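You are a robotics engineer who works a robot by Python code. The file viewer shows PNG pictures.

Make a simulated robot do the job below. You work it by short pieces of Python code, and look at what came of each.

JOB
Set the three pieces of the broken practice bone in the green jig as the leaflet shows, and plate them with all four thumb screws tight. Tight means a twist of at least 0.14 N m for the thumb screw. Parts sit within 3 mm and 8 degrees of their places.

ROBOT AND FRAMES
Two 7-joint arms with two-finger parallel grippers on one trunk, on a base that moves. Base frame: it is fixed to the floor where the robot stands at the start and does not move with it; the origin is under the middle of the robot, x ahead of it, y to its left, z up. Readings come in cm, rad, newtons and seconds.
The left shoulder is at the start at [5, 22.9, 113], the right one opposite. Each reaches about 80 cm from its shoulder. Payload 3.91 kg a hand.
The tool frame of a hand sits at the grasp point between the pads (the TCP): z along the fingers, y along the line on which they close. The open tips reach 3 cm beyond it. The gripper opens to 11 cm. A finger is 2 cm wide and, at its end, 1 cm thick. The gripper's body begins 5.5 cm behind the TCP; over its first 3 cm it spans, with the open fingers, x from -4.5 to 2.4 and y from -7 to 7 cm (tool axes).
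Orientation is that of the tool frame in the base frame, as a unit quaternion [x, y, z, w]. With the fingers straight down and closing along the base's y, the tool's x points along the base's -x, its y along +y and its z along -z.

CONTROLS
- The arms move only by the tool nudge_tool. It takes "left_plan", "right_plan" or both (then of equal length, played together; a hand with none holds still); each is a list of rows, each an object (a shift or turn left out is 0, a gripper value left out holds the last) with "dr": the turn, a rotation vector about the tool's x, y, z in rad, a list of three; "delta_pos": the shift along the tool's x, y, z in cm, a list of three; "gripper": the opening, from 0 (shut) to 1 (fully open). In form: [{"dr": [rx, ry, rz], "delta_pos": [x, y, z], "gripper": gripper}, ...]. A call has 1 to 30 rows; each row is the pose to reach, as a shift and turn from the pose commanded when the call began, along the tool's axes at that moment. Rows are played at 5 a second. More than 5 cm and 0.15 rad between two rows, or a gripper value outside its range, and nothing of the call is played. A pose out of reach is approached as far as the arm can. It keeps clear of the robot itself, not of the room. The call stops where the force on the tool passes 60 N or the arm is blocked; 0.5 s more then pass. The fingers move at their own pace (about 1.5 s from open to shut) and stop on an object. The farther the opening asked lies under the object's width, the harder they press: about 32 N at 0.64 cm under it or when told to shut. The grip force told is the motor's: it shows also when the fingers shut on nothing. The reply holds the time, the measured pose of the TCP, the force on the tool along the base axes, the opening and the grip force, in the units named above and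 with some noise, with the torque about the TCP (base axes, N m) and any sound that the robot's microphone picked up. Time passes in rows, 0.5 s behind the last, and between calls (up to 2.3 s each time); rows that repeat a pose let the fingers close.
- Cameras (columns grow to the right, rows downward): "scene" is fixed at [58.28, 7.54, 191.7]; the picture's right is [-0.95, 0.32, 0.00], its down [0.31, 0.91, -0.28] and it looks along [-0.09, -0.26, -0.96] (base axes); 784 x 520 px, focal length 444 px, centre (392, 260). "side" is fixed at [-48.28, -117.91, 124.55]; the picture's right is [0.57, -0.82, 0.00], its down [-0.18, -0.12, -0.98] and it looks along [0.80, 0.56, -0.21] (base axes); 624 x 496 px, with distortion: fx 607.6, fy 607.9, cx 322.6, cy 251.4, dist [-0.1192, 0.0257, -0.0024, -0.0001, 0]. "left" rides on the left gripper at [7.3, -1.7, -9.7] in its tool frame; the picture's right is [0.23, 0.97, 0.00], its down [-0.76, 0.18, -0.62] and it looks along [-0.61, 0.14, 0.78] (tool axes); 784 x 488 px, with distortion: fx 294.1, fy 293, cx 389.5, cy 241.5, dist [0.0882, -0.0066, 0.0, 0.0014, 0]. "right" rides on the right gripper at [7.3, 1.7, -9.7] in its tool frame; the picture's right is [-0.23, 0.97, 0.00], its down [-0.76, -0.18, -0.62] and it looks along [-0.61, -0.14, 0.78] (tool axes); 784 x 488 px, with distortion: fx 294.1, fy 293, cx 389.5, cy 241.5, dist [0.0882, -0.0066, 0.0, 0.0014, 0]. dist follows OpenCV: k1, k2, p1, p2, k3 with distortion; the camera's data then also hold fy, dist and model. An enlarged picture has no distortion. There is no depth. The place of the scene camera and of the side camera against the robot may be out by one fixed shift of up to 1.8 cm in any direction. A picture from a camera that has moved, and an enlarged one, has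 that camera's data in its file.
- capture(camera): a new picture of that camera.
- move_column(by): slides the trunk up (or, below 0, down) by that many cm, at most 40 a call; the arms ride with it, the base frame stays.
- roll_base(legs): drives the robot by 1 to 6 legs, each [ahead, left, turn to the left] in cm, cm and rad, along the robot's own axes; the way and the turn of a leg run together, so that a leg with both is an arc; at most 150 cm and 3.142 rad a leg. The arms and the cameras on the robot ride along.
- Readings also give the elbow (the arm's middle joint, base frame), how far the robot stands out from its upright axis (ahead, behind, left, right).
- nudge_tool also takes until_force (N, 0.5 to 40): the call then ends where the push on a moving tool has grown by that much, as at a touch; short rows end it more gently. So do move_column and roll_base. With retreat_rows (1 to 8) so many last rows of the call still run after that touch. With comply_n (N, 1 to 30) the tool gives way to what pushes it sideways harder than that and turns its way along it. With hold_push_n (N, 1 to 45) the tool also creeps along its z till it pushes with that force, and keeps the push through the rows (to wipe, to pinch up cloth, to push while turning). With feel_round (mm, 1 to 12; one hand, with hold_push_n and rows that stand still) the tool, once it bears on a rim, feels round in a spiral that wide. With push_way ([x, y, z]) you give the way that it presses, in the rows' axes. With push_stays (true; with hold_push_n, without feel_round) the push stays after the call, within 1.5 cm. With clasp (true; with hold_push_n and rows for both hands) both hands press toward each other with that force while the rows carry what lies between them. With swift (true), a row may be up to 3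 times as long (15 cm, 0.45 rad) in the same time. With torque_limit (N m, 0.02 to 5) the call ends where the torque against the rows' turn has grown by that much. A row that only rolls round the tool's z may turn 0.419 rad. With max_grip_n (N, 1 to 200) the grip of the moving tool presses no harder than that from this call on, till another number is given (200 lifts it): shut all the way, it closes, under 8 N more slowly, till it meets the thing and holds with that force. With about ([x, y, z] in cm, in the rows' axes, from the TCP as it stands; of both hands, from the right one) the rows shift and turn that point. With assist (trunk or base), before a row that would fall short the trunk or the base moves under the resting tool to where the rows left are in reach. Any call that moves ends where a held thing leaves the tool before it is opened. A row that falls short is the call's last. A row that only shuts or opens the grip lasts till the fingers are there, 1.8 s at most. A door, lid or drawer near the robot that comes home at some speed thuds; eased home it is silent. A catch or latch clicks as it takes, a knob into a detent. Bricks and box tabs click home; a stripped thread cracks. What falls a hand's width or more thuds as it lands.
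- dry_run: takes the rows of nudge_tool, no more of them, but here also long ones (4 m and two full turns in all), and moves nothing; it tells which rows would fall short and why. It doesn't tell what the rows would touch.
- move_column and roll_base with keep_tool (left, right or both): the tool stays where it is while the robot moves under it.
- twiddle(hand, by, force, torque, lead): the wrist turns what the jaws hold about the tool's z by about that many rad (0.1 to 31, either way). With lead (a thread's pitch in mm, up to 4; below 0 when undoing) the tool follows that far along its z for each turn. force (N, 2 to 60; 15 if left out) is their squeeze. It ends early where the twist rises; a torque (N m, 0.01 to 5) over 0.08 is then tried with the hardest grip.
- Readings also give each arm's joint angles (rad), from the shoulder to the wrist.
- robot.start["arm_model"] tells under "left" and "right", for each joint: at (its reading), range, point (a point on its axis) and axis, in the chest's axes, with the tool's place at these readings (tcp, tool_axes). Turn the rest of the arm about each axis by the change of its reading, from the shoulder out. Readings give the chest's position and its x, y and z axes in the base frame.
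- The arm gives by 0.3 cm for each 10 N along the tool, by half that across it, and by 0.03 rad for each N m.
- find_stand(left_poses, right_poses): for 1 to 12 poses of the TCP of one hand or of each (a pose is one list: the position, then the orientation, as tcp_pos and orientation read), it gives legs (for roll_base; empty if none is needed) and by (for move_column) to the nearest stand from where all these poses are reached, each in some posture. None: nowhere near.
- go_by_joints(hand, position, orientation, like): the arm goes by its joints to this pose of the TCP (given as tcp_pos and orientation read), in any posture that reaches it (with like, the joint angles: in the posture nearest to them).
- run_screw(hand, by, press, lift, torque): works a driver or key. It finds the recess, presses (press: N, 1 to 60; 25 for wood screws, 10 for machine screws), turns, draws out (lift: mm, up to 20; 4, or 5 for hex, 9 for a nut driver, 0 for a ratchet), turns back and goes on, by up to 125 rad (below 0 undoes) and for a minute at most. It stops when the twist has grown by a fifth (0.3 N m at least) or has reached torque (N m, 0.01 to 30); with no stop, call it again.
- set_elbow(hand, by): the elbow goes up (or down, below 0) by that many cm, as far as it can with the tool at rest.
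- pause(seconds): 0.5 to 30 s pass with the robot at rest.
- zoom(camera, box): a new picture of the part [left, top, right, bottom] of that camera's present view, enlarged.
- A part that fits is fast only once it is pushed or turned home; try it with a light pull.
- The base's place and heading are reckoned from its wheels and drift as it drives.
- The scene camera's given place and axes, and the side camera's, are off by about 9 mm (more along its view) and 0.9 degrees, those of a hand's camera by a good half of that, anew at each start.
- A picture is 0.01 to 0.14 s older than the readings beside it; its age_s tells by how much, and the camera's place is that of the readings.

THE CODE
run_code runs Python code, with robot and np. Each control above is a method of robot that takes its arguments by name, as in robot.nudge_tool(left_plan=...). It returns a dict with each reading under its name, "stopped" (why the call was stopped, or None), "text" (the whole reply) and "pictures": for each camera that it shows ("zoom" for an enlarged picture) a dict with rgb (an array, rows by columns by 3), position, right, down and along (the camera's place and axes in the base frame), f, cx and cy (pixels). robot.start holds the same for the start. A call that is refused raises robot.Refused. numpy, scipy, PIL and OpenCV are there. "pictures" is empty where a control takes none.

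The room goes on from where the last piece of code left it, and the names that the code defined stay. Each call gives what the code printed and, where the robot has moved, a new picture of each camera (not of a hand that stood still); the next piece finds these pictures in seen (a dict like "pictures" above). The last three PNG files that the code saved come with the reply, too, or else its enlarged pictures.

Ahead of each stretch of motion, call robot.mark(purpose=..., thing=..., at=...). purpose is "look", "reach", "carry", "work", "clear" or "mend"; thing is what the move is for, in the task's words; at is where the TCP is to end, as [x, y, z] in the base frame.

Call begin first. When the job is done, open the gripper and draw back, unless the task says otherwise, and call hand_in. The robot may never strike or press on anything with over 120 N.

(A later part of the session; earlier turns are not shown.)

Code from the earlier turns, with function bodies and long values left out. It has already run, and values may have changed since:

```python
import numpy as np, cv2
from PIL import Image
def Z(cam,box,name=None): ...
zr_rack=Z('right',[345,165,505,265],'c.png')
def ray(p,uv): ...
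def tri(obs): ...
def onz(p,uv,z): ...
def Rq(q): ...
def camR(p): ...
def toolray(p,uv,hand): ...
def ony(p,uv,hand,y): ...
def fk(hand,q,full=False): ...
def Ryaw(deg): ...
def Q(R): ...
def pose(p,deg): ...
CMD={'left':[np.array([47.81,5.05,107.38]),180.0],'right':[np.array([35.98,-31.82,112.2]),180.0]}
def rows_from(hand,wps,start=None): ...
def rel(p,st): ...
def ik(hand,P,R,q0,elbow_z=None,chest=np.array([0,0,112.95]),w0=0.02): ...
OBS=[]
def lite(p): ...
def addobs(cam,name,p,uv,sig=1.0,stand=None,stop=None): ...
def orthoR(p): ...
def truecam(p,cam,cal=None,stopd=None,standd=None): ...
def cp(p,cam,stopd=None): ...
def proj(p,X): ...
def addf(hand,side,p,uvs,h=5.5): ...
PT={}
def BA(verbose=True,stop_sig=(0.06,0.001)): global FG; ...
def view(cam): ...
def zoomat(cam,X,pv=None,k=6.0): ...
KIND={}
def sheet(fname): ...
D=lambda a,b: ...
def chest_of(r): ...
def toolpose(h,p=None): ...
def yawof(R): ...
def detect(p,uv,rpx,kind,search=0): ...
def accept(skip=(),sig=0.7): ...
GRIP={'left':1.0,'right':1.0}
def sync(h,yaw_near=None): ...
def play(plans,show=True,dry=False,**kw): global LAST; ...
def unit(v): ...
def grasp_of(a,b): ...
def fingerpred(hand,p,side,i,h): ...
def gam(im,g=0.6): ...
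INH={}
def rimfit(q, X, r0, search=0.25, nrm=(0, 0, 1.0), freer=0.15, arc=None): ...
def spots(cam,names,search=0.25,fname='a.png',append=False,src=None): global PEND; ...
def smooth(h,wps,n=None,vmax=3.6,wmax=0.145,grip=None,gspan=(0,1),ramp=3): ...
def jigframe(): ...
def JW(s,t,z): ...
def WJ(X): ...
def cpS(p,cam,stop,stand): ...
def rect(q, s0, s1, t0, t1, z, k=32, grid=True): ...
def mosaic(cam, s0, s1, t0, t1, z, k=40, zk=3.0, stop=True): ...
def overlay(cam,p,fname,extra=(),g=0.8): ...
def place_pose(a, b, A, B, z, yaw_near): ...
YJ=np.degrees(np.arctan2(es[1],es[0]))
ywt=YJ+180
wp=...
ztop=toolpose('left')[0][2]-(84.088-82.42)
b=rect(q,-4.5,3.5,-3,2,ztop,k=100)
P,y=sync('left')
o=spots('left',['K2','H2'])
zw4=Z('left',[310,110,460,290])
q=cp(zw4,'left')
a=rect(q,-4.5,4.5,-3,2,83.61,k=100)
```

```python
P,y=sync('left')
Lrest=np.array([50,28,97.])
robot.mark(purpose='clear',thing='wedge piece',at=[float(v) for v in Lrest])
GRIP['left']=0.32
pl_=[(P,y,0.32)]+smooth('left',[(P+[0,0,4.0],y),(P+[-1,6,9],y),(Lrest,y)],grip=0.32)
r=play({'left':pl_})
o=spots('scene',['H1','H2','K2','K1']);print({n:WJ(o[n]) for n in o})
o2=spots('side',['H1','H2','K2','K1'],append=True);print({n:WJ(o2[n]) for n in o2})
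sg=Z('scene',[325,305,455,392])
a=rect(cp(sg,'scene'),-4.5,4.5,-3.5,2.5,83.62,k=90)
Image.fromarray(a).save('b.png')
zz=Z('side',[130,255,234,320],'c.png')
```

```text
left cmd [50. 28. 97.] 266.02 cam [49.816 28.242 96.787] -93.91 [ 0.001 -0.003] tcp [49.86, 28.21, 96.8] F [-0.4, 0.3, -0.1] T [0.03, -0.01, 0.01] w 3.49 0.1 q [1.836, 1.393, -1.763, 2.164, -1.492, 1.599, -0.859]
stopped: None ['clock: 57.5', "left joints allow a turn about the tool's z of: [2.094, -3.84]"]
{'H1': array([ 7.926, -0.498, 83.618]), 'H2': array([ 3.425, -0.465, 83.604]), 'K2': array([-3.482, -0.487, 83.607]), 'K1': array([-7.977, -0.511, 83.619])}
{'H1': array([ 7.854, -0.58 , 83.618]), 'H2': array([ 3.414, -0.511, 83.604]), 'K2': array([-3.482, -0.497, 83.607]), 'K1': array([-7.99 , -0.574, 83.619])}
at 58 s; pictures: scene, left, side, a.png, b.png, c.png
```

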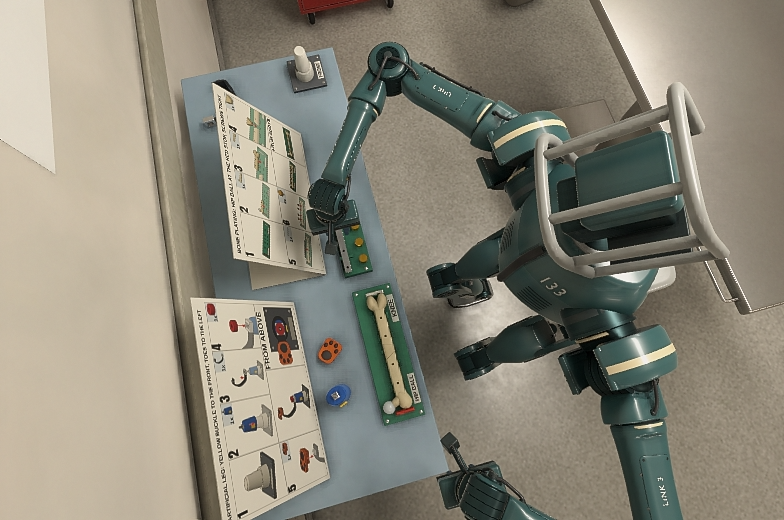

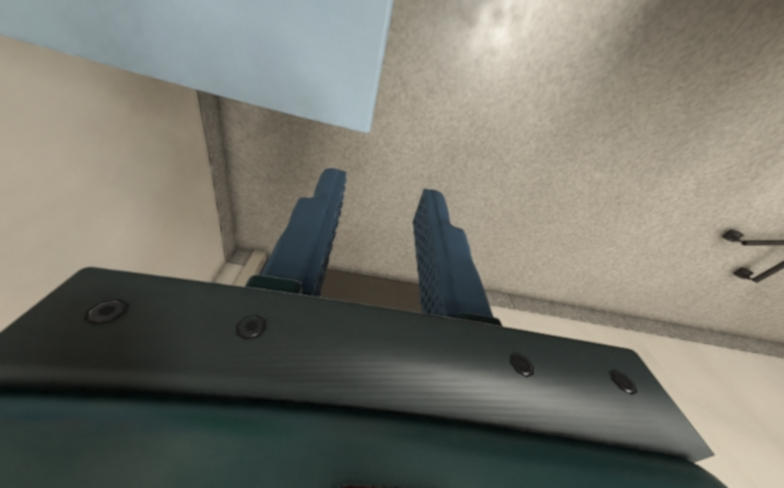

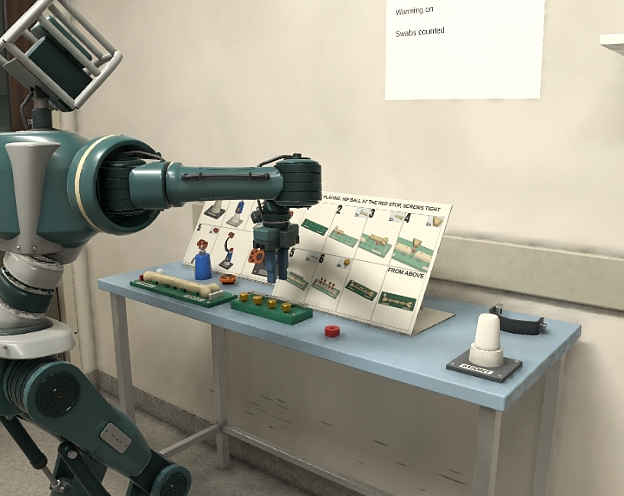

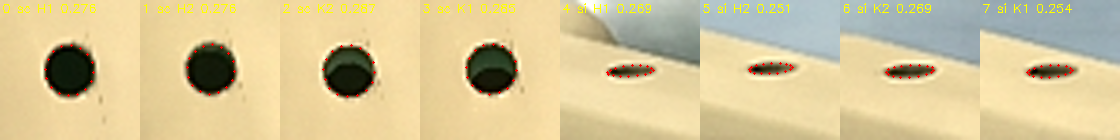

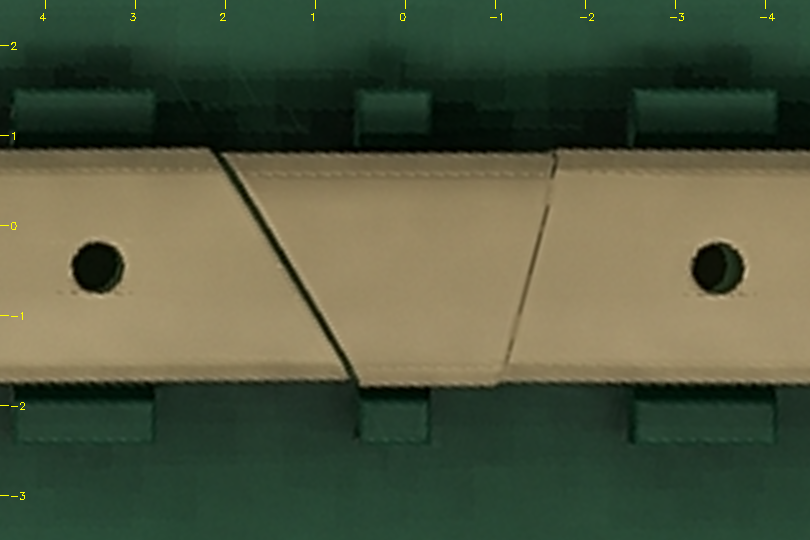

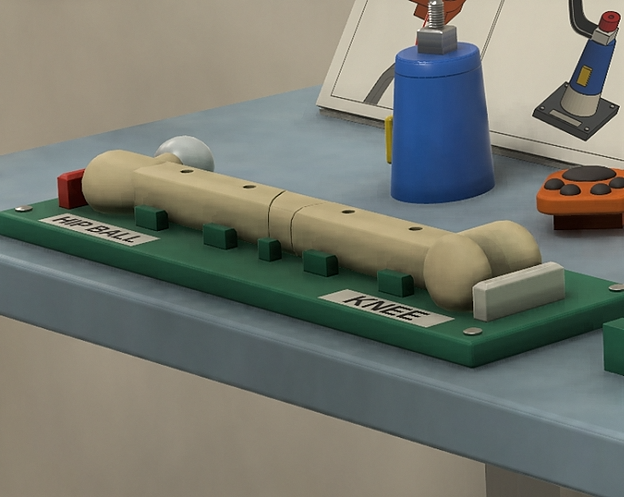

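```python
OBS[:]=[o_ for o_ in OBS if o_['name'] not in ('H1','H2','K1','K2')]+[dict(o_,name=o_['name']+'_old') for o_ in OBS if o_['name'] in ('H1','H2','K1','K2')]
for n in ('H1','H2','K1','K2'): PT[n+'_old']=PT[n].copy();PT[n]=o[n].copy();PT[n][2]=83.61
HOLES={n:PT[n].copy() for n in ('H1','H2','K1','K2')}
zr=Z('side',[228,280,322,340]);q=cp(zr,'side')
up=unit(PT['p1']-PT['p4']);ut=np.array([up[1],-up[0],0]);Pp=(PT['p1']+PT['p4'])/2
def vrect(q,O,u,s0,s1,z0,z1,k=100):
    ss=np.arange(s1,s0,-1/k);zz=np.arange(z1,z0,-1/k);Sg,Zg=np.meshgrid(ss,zz)
    X=O+Sg.reshape(-1,1)*u;X[:,2]=Zg.ravel()
    uv=proj(q,X).astype(np.float32).reshape(len(zz),len(ss),2);im=cv2.remap(q['rgb'],uv[...,0],uv[...,1],cv2.INTER_CUBIC)
    for s in range(int(np.ceil(s0)),int(s1)+1):
        x=int(round((s1-s)*k));cv2.line(im,(x,0),(x,8),(255,255,0),1);cv2.putText(im,str(s),(x-6,20),0,0.33,(255,255,0),1)
    for t in np.arange(np.ceil(z0),z1,0.5):
        y=int(round((z1-t)*k));cv2.line(im,(0,y),(8,y),(255,255,0),1);cv2.putText(im,str(t),(10,y+4),0,0.33,(255,255,0),1)
    return im
a=vrect(q,Pp-0.8*ut,up,-11,-2,81.5,85,k=110)
Image.fromarray(a).save('a.png');Image.fromarray(zr['rgb']).save('b.png')
zp=Z('right',[200,0,470,285],'c.png')
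```

```text
at 58 s; pictures: a.png, b.png, c.png
```

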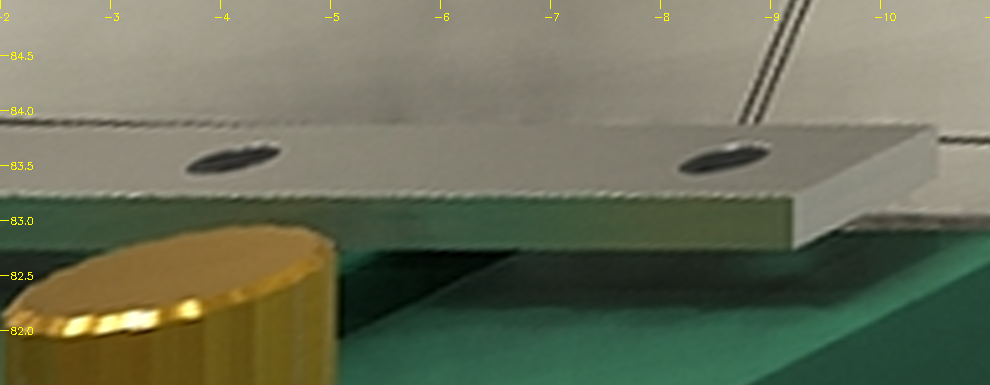

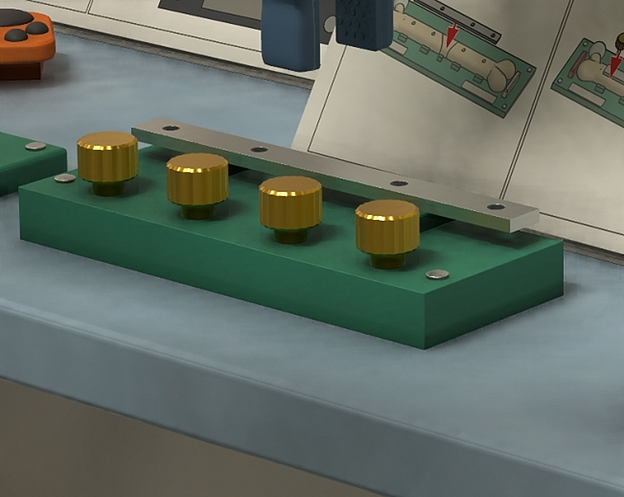

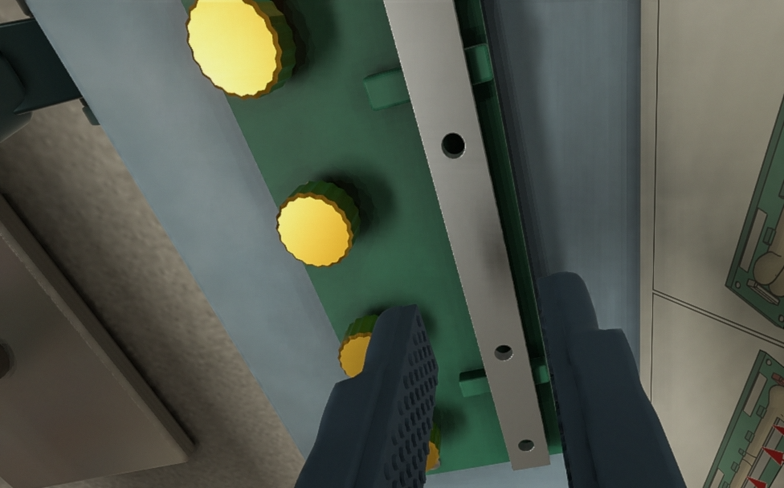

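```python
o=spots('right',['p2','p3','p4'])
Pc=(o['p2']+o['p3'])/2;u=unit(o['p2']-o['p4']);yp=np.degrees(np.arctan2(u[1],u[0]));print(Pc,yp,np.linalg.norm(o['p2']-o['p3']),np.linalg.norm(o['p4']-o['p3']))
# screw heads, from this view
PT['s1']=Pp+6.6*up-4.0*ut;PT['s1'][2]=84.1
for i,uv in enumerate([(233,44),(315,230)]): print('screw',onz(cp(zp,'right'),uv,84.1))
zrs=zr
for i,(a,b) in enumerate([((608,212),(107,139)),((461,233),(197,161)),((314,252),(291,185)),((170,271),(387,209))]):
    X,e=tri([(cpS(zr_rack,'right',0,0),a),(cp(zr,'side'),b)]);PT['s%d'%(i+1)]=X;print(X,e,(X-Pp)@up,(X-Pp)@ut)
sync('right');Gp=np.r_[Pc[:2],85.82]
pr_=smooth('right',[(Gp,yp)],n=5,grip=0.25)+[(Gp,yp,0.25),(Gp,yp,0.0)]
robot.mark(purpose='reach',thing='bone plate',at=[float(v) for v in Gp])
r=play({'right':pr_},max_grip_n=25)
o=spots('right',['p2','p3']);P,R=toolpose('right')
for n in o: INH[n]=R.T@(o[n]-P);print(n,o[n],INH[n])
print(np.linalg.norm(o['p2']-o['p3']))
zp2=Z('right',[280,60,520,320],'b.png');zr2=Z('side',[228,280,322,340],'c.png')
```

```text
[ 58.199 -31.239  83.216] 86.092451912889 6.808855449337469 4.502337484909745
screw [ 54.329 -24.151  84.1  ]
screw [ 54.067 -28.609  84.1  ]
[ 54.178 -24.215  84.051] [0.0, 0.0] 6.627005132704407 -4.515225220869211
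[ 53.972 -28.609  84.013] [0.02, 0.02] 2.2289869045907835 -4.4223696789095746
[ 53.69  -33.099  83.968] [0.03, 0.03] -2.26890280870801 -4.397869872497808
[ 53.363 -37.576  83.978] [0.03, 0.03] -6.758576571336497 -4.4200079810180055
right cmd [ 58.199 -31.239  85.82 ] 86.09 cam [ 58.364 -31.095  85.655] 86.1 [0.003 0.001] tcp [58.3, -31.48, 85.69] F [-0.2, 0.1, 0.4] T [0.01, 0.04, 0.04] w 1.52 19.8 q [1.511, 0.96, -1.768, 1.833, -1.67, 1.34, -0.623]
stopped: None ['clock: 59.9', "right joints allow a turn about the tool's z of: [3.665, -2.269]"]
p2 [ 58.596 -27.596  83.214] [ 3.504 -0.013  2.446]
p3 [ 58.152 -34.352  83.218] [-3.267  0.003  2.433]
6.770661487647236
at 60 s; pictures: scene, right, side, a.png, b.png, c.png
```

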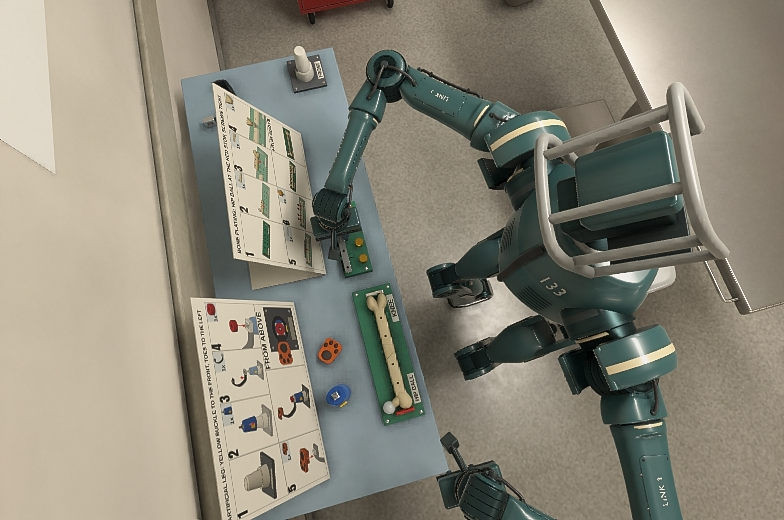

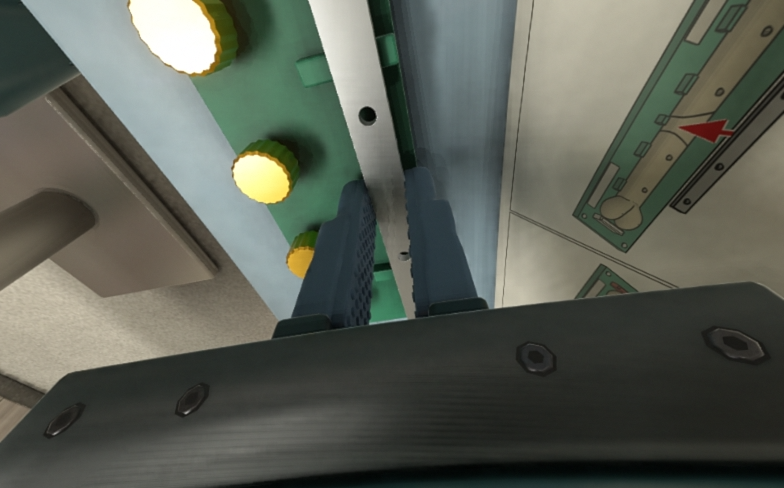

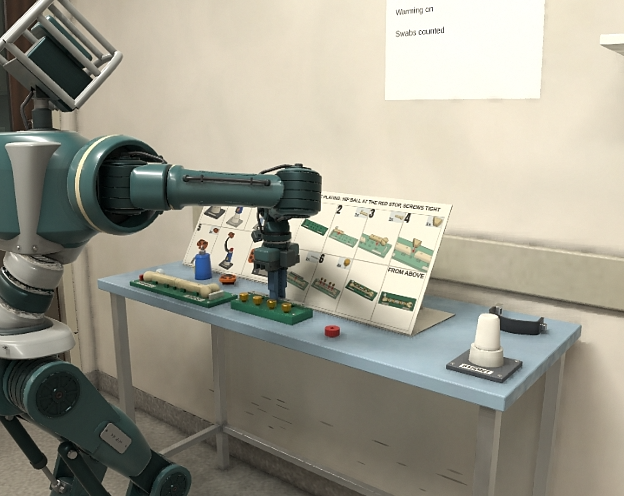

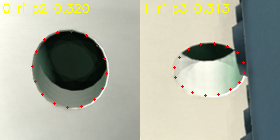

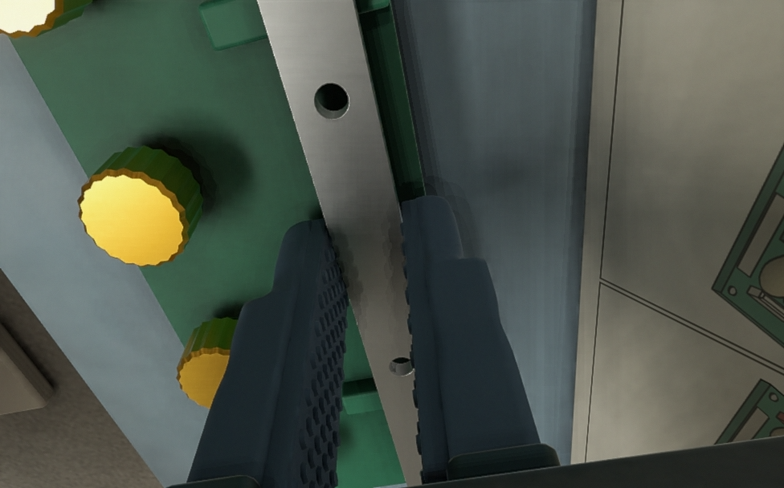

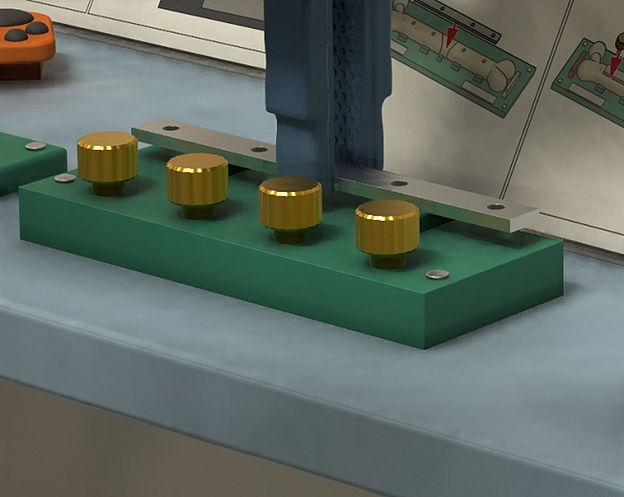

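```python
INH['p2']=np.array([3.491,-0.02,2.49]);INH['p3']=np.array([-3.31,-0.004,2.48])
P,y=sync('right')
true=np.r_[(PT['p2'][:2]+PT['p3'][:2])/2,0]-Ryaw(y)@((INH['p2']+INH['p3'])/2);true[2]=83.22+2.485
print(P,true);CMD['right']=[true,y];P=true
Hm=(HOLES['H1']+HOLES['H2'])/2;Km=(HOLES['K1']+HOLES['K2'])/2
Ppl,ypl=place_pose(INH['p2'],INH['p3'],Hm,Km,83.61+0.5+2.485,86);print(Ppl,ypl,WJ(Ppl))
pr_=smooth('right',[(P+[0,0,2.8],y),(np.r_[(P[:2]+Ppl[:2])/2,91],y),(Ppl+[0,-0.3,3.0],ypl),(Ppl+[0,0,0.6],ypl)],vmax=2.6)
robot.mark(purpose='carry',thing='plate onto the bone',at=[float(v) for v in Ppl])
r=play({'right':pr_})
P,R=toolpose('right');print(WJ(P))
o=spots('right',['p2','p3'],src={n:P+R@INH[n] for n in ['p2','p3']})
for n in o: print(n,R.T@(o[n]-P),WJ(o[n]))
im=mosaic('right',-5,7.5,-4,3,82.05,k=80,zk=4);im2=mosaic('right',-5,7.5,-4,3,83.61,k=80,zk=4)
Image.fromarray(gam(np.vstack([im,im2]),0.7)).save('b.png')
```

```text
[ 58.364 -31.095  85.655] [ 58.241 -31.223  85.705]
[55.421 -0.485 86.595] 85.92728766908844 [-0.118 -0.479 86.595]
right cmd [55.421 -0.485 87.195] 85.93 cam [55.654 -0.217 87.313] 85.93 [0.002 0.   ] tcp [55.66, -0.4, 87.13] F [-0.5, 0.4, -1.2] T [0.0, 0.03, 0.01] w 1.52 20.0 q [1.504, 0.103, -1.719, 1.552, -1.637, 1.412, -0.052]
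stopped: None ['clock: 63.7', "right joints allow a turn about the tool's z of: [2.967, -2.967]"]
[ 0.166 -0.264 87.313]
p2 [ 3.496 -0.018  2.49 ] [ 3.663 -0.265 84.825]
p3 [-3.307 -0.021  2.48 ] [-3.14  -0.292 84.831]
at 64 s; pictures: scene, right, side, a.png, b.png
```

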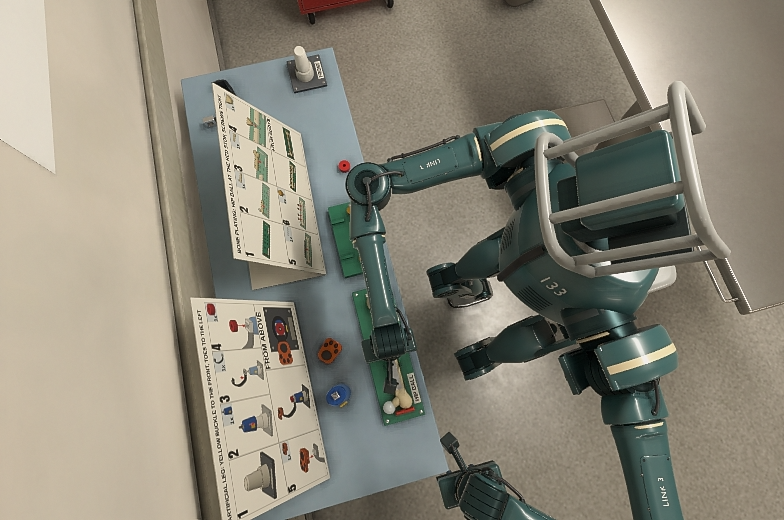

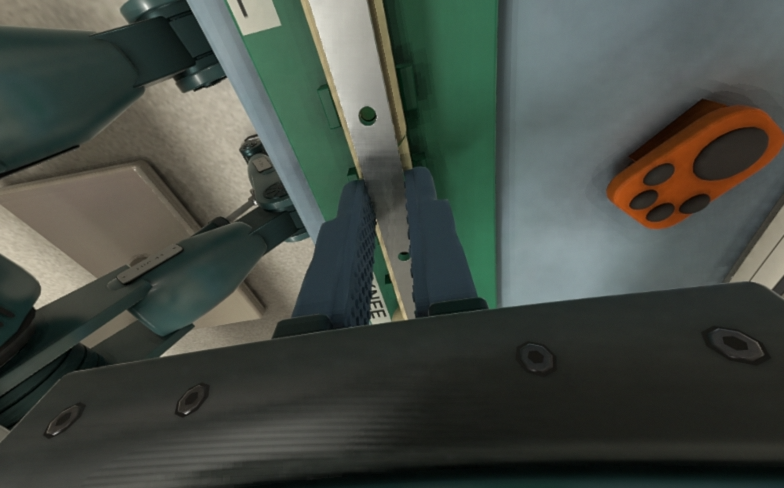

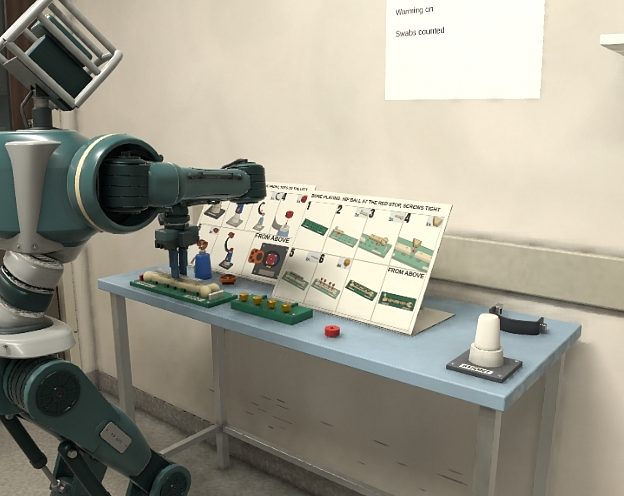

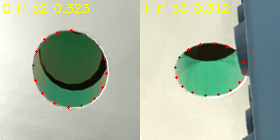

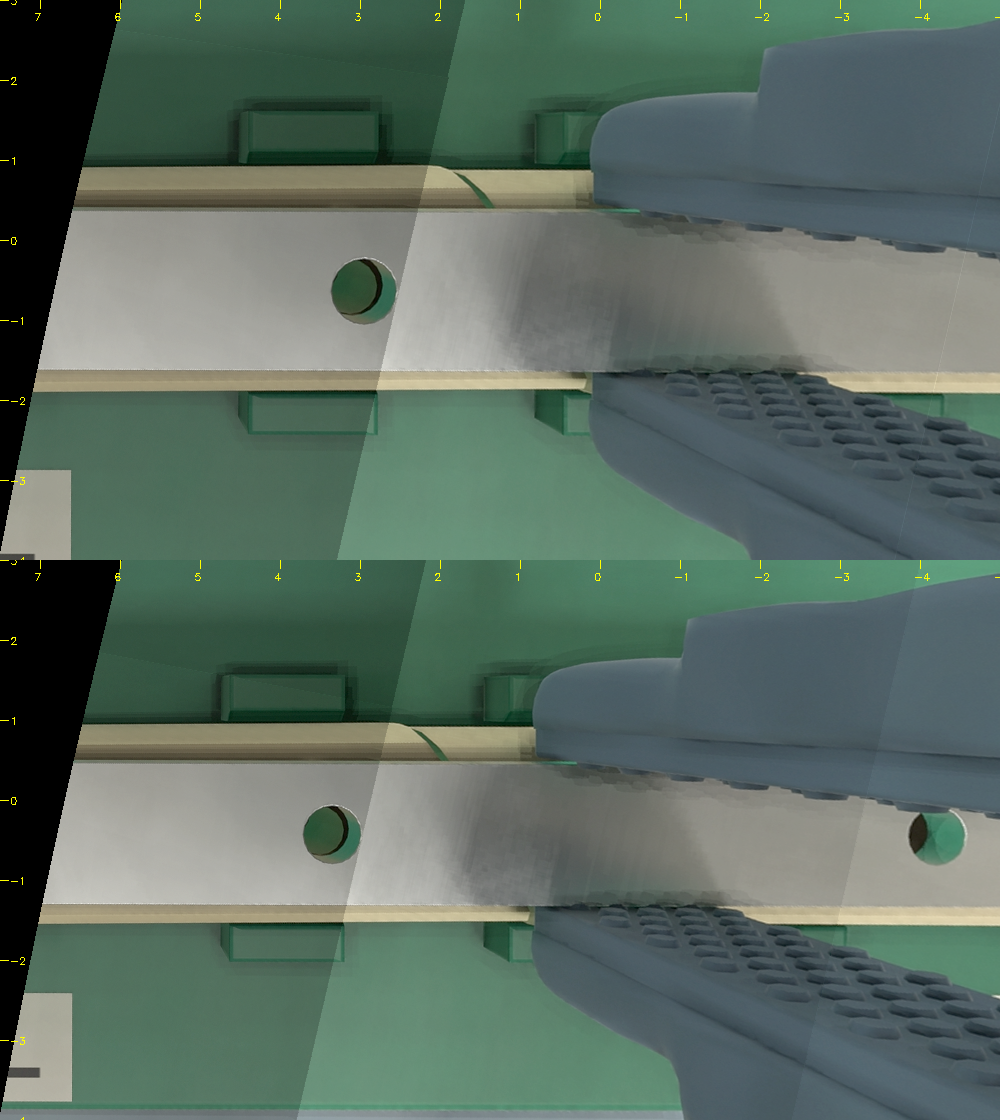

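```python
P,y=sync('right');C,es,et=jigframe()
d=-0.18*es-0.10*et
r=play({'right':[(P+d+[0,0,-0.2],y,None),(P+d+[0,0,-0.42],y,None),(P+d+[0,0,-0.42],y,None)]})
def platecheck(fn='b.png'):
    P,R=toolpose('right');print(WJ(P))
    o=spots('right',['p2','p3'],src={n:P+R@INH[n] for n in ['p2','p3']})
    for n in o: print(n,R.T@(o[n]-P),WJ(o[n]))
    im=mosaic('right',-5,7.5,-4,3,82.05,k=80,zk=4)
    zh=zoomat('right',o['p2']);im2=rect(cp(zh,'right'),2.2,4.7,-1.3,0.5,83.61,k=200);im3=rect(cp(zh,'right'),2.2,4.7,-1.3,0.5,o['p2'][2],k=200)
    Image.fromarray(gam(np.vstack([im,np.hstack([im2,im3])[:,:1000]]),0.7)).save(fn)
platecheck()
zs_=Z('side',[135,255,229,320],'c.png')
```

```text
right cmd [55.542 -0.39  86.893] 85.93 cam [55.45  -0.445 86.995] 86.03 [ 0.001 -0.001] tcp [55.51, -0.68, 86.74] F [0.0, -0.2, -2.0] T [0.03, -0.01, -0.02] w 1.52 20.2 q [1.497, 0.108, -1.726, 1.559, -1.644, 1.407, -0.049]
stopped: None ['clock: 64.6', "right joints allow a turn about the tool's z of: [2.967, -2.967]"]
[-0.075 -0.452 86.995]
p2 [3.563 0.021 2.49 ] [ 3.485 -0.421 84.501]
p3 [-3.308 -0.018  2.48 ] [-3.386 -0.474 84.518]
at 65 s; pictures: scene, right, side, a.png, b.png, c.png
```

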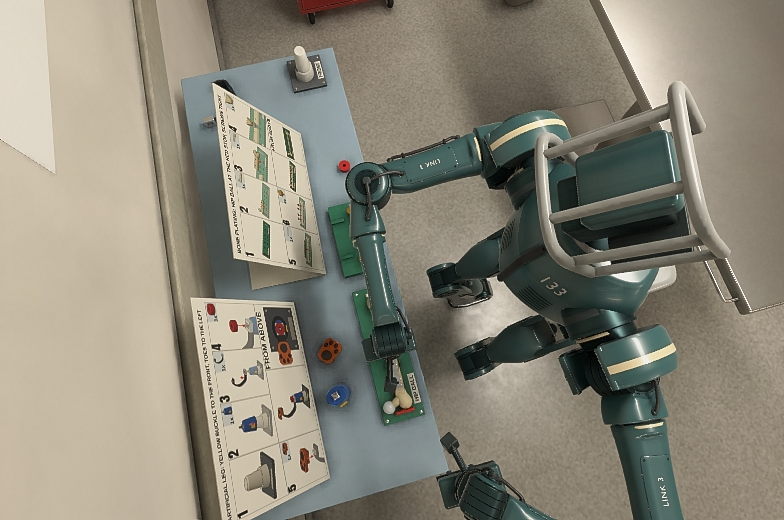

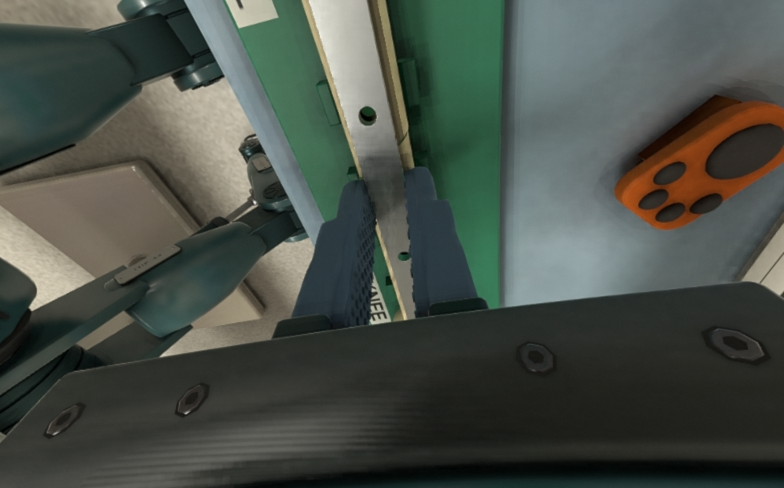

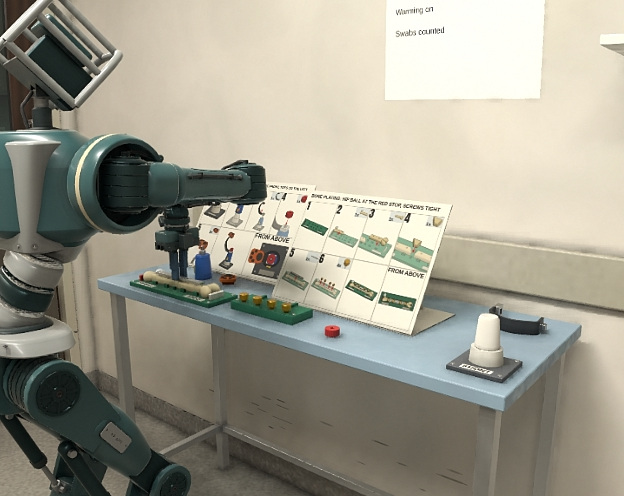

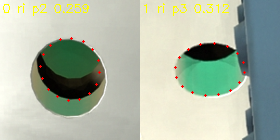

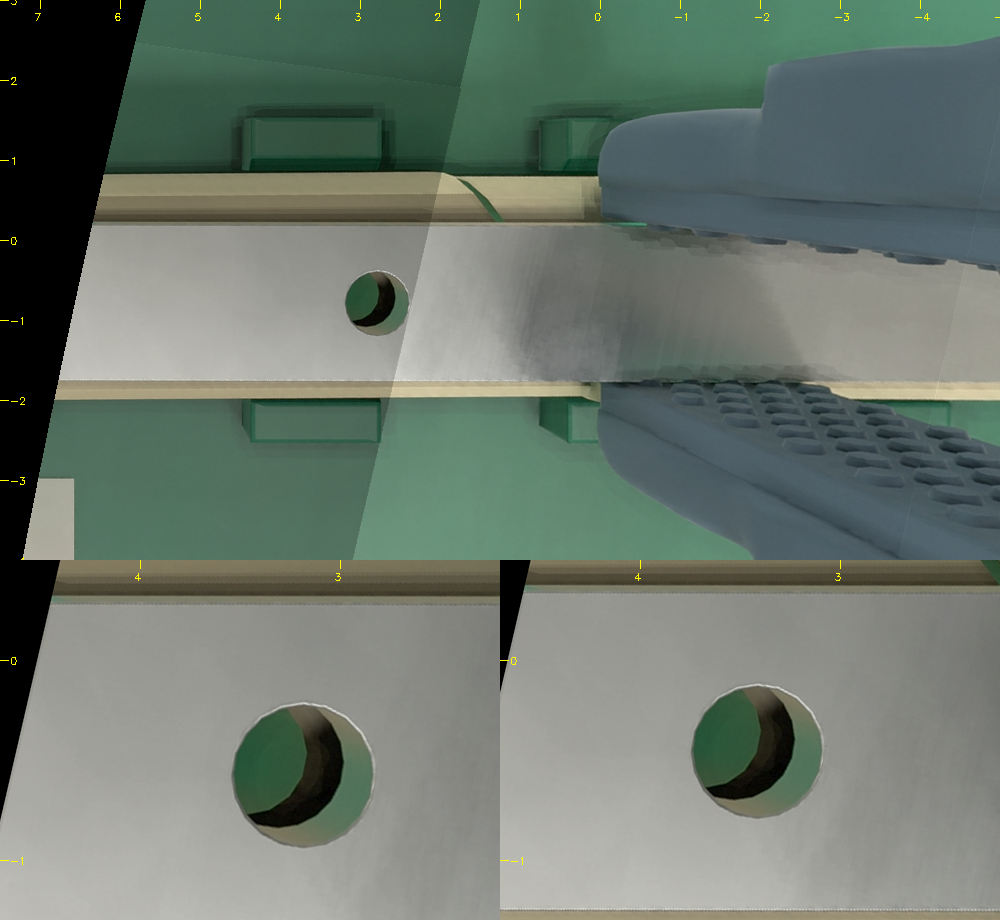

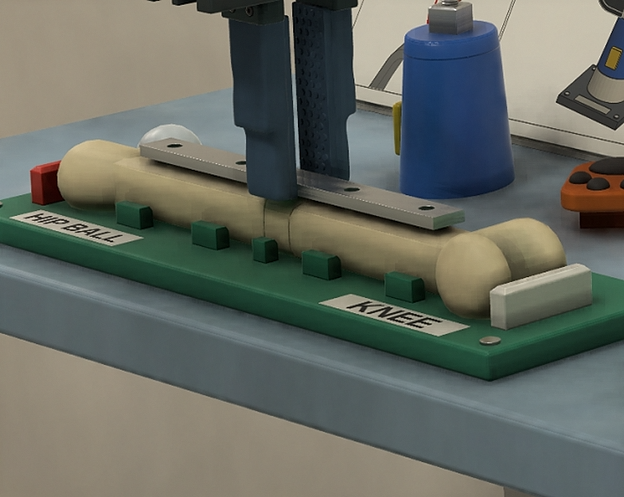

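```python
P,y=sync('right');d=0.02*es
r=play({'right':[(P+d+[0,0,-z],y,None) for z in (0.12,0.24,0.36,0.48,0.6)]},until_force=3)
platecheck()
zs_=Z('side',[135,255,229,320],'c.png')
```

```text
right cmd [55.451 -0.425 86.395] 86.03 cam [55.532 -0.501 86.762] 86.1 [0.001 0.001] tcp [55.47, -0.56, 86.54] F [0.9, -0.1, 1.0] T [-0.02, 0.01, 0.01] w 1.52 19.7 q [1.496, 0.108, -1.728, 1.559, -1.648, 1.403, -0.049]
stopped: stopped in row 4 (right hand): the force on the tool changed by as much as was asked; the commanded pose now lies on the row's line, as far along as the tool got ['clock: 66.0', "right joints allow a turn about the tool's z of: [2.967, -2.967]", "stopped in row 4 (right hand): the force on the tool changed by as much as was asked; the commanded pose now lies on the row's line, as far along as the tool got"]
[-0.126 -0.367 86.762]
p2 [ 3.494 -0.017  2.49 ] [ 3.37  -0.377 84.274]
p3 [-3.308 -0.019  2.48 ] [-3.432 -0.384 84.279]
at 66 s; pictures: scene, side, a.png, b.png, c.png
```

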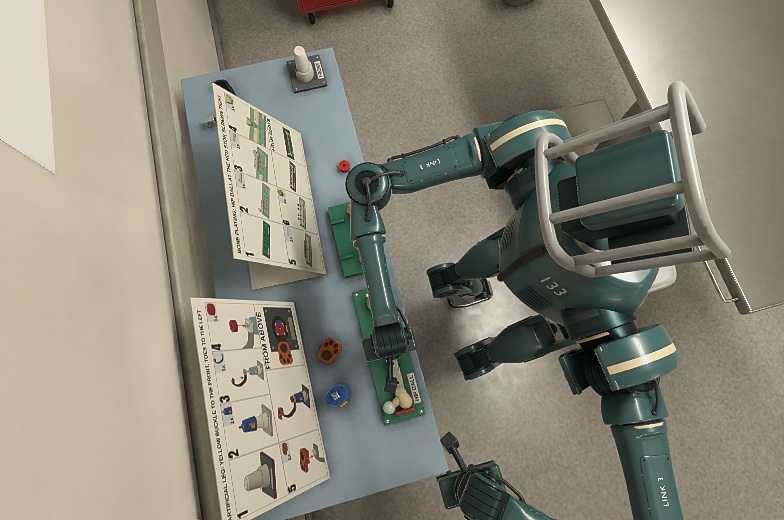

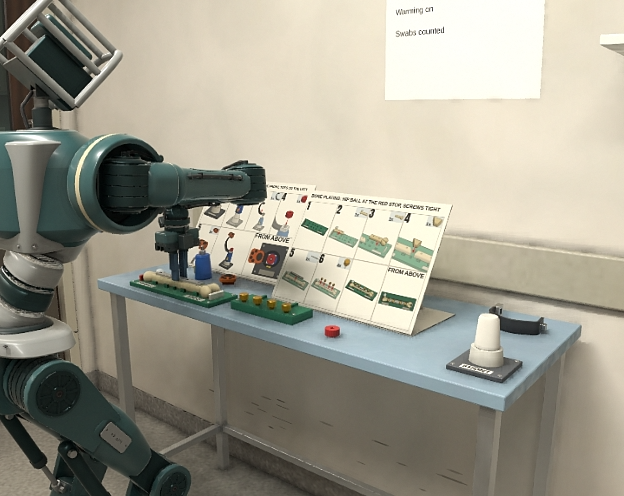

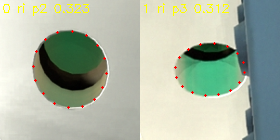

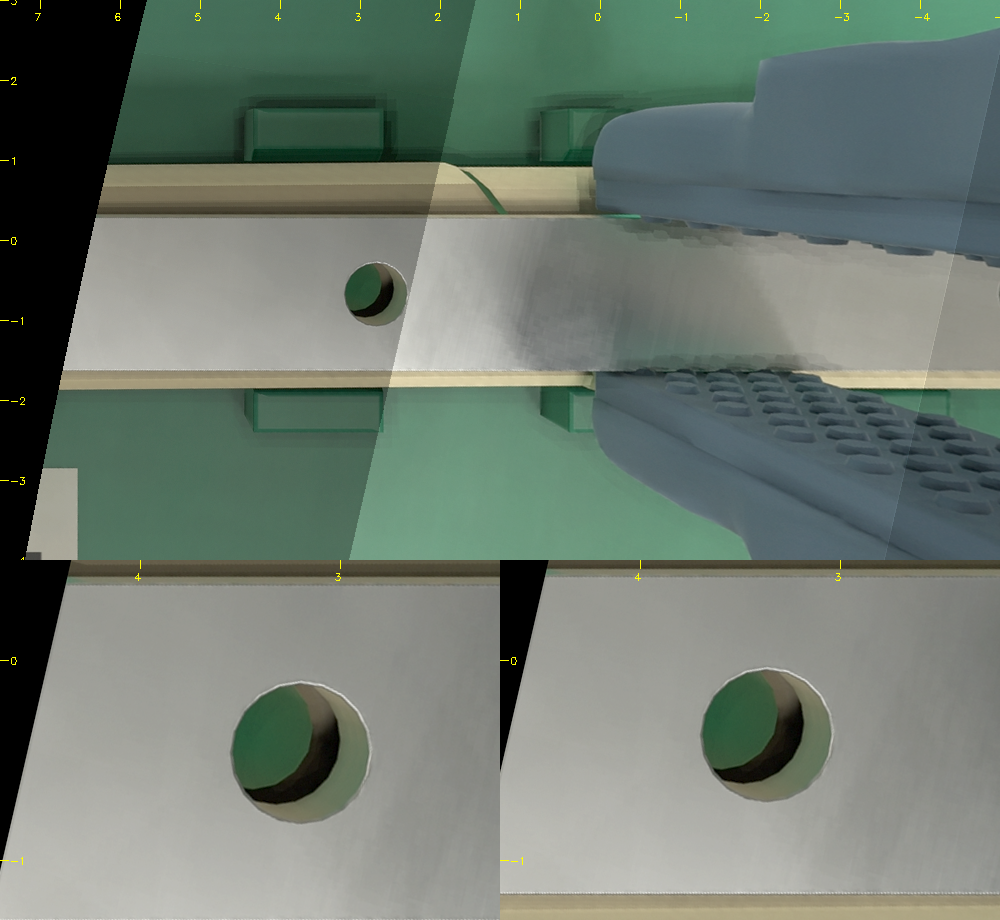

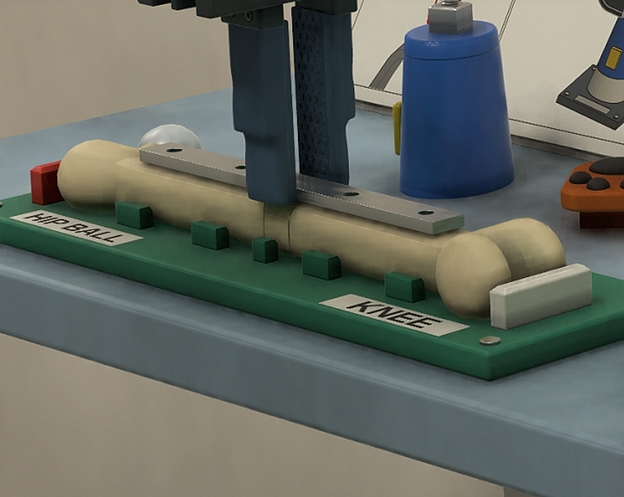

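```python
P,y=sync('right');CMD['right'][0]=P-[0.12,0.03,0.17];P=CMD['right'][0]
robot.mark(purpose='clear',thing='plate',at=[float(P[0]),float(P[1]),89.5])
GRIP['right']=0.23
r=play({'right':[(P+[0,0,0.04],y,0.23),(P+[0,0,0.8],y,0.23),(P+[0,0,2.6],y,0.25)]})
S1=PT['s1'];hov=np.r_[S1[:2],89.3]
robot.mark(purpose='reach',thing='first thumb screw',at=[float(S1[0]),float(S1[1]),85.7])
pr_=smooth('right',[(np.r_[(P[:2]+hov[:2])/2,91.3],86.1),(hov+[0,0.3,1.2],86.1),(hov,86.1)],vmax=3.0,grip=0.31)
r=play({'right':pr_})
for i,n in enumerate(['H1','H2','K2','K1']):
    PT['q%d'%(i+1)]=HOLES[n]+[0,0,0.5];KIND['q%d'%(i+1)]=('hole',0.315)
QN=['q1','q2','q3','q4']
o=spots('scene',QN);print({n:WJ(o[n]) for n in o})
o2=spots('side',QN,append=True);print({n:WJ(o2[n]) for n in o2})
print({n:WJ(HOLES[n]) for n in HOLES})
sg=Z('scene',[315,300,465,400]);Image.fromarray(rect(cp(sg,'scene'),-10,10,-3,2,84.11,k=55)).save('b.png')
zs1=Z('right',[290,90,480,280],'c.png')
```

```text
right cmd [55.412 -0.531 89.192] 86.1 cam [55.305 -0.601 89.226] 85.98 [0.003 0.002] tcp [55.25, -0.73, 89.1] F [0.1, -1.0, -0.9] T [-0.01, 0.02, 0.06] w 2.77 0.0 q [1.534, 0.119, -1.695, 1.585, -1.613, 1.44, -0.04]
stopped: None ['clock: 67.5', "right joints allow a turn about the tool's z of: [2.967, -2.967]"]
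right cmd [ 54.178 -24.215  89.3  ] 86.1 cam [ 54.076 -24.201  89.308] 86.05 [ 0.006 -0.002] tcp [54.11, -24.27, 89.29] F [-0.1, 0.6, 0.0] T [0.01, -0.01, 0.0] w 3.35 0.1 q [1.555, 0.869, -1.731, 2.028, -1.662, 1.417, -0.344]
stopped: None ['clock: 70.5', "right joints allow a turn about the tool's z of: [3.316, -2.618]"]
{'q1': array([ 7.835, -0.517, 84.11 ]), 'q2': array([ 3.332, -0.516, 84.11 ]), 'q3': array([-3.472, -0.514, 84.11 ]), 'q4': array([-7.97 , -0.517, 84.11 ])}
{'q1': array([ 7.782, -0.541, 84.11 ]), 'q2': array([ 3.285, -0.529, 84.11 ]), 'q3': array([-3.51 , -0.529, 84.11 ]), 'q4': array([-7.988, -0.514, 84.11 ])}
{'H1': array([ 7.926, -0.498, 83.61 ]), 'H2': array([ 3.425, -0.465, 83.61 ]), 'K1': array([-7.977, -0.511, 83.61 ]), 'K2': array([-3.482, -0.487, 83.61 ])}
at 71 s; pictures: scene, right, side, a.png, b.png, c.png
```

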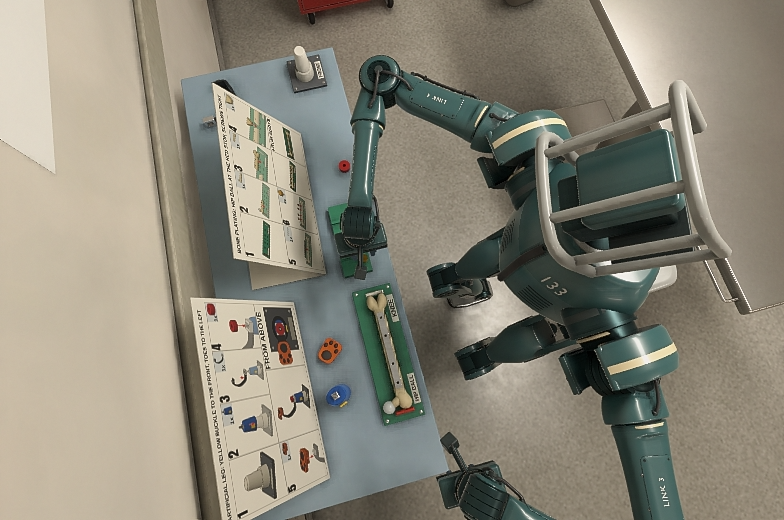

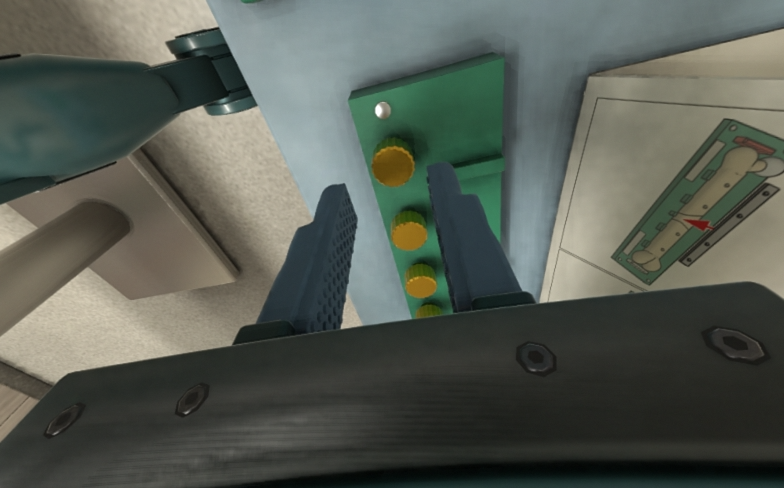

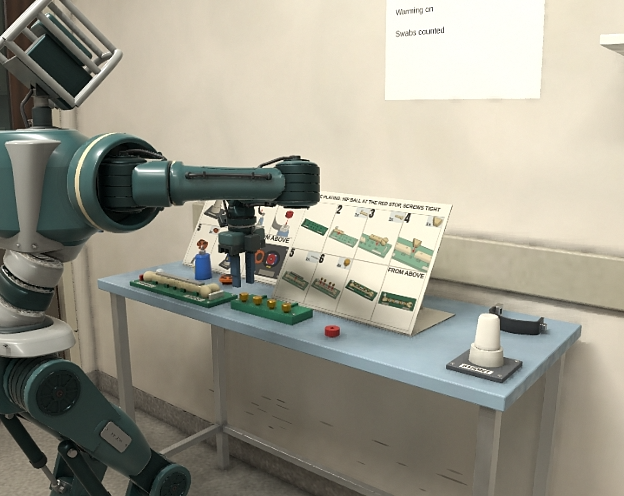

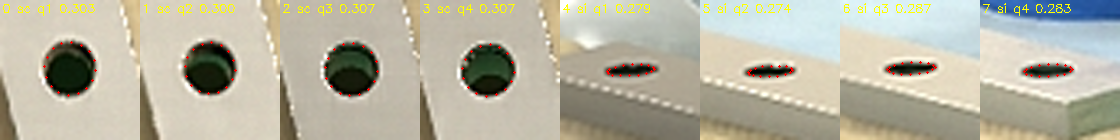

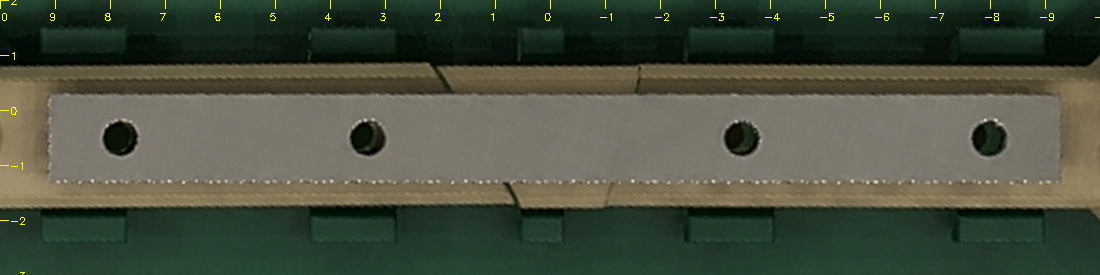

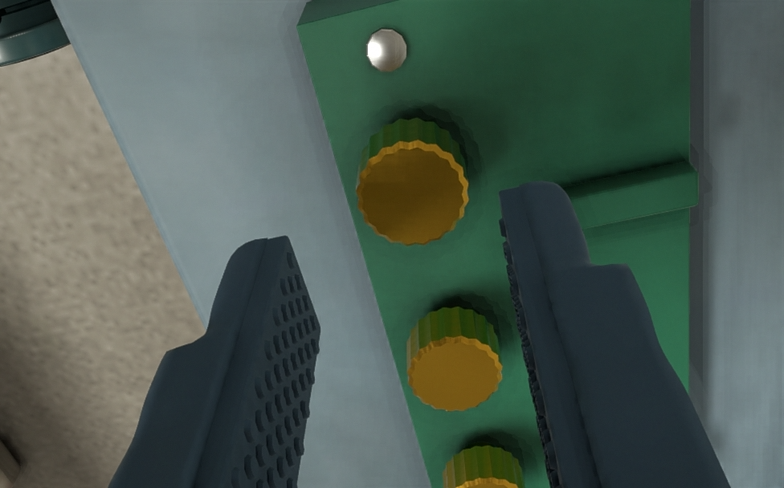

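```python
for n in QN: PT[n]=o[n].copy()
q=cp(zr,'side');S3=PT['s3'];vd=unit((S3-q['position'])*[1,1,0]);uu=np.array([-vd[1],vd[0],0])
Image.fromarray(vrect(q,S3,uu,-2,2,81.3,84.8,k=150)).save('b.png')
for n in ['s1','s2','s3','s4']: KIND[n]=('knob',0.97);PT[n][2]=83.97
o=spots('right',['s1','s2','s3','r1'],search=0.3)
for n in o: print(n,o[n],o[n]-PT[n])
print(np.linalg.norm(o['s1']-o['s2']),np.linalg.norm(o['s2']-o['s3']),toolpose('right')[0])
o2=spots('scene',['s4'],search=0.3,append=True);print(o2,PT['s4'])
```

```text
s1 [ 54.26 -24.12  83.97] [0.082 0.095 0.   ]
s2 [ 53.994 -28.542  83.97 ] [0.023 0.068 0.   ]
s3 [ 53.64  -33.146  83.97 ] [-0.05  -0.048  0.   ]
r1 [ 54.455 -21.84   82.133] [-0.004  0.002  0.   ]
4.429443903868979 4.6181354132217916 [ 54.076 -24.201  89.308]
{'s4': array([ 53.576, -37.901,  83.97 ])} [ 53.363 -37.576  83.97 ]
at 71 s; pictures: b.png, a.png
```

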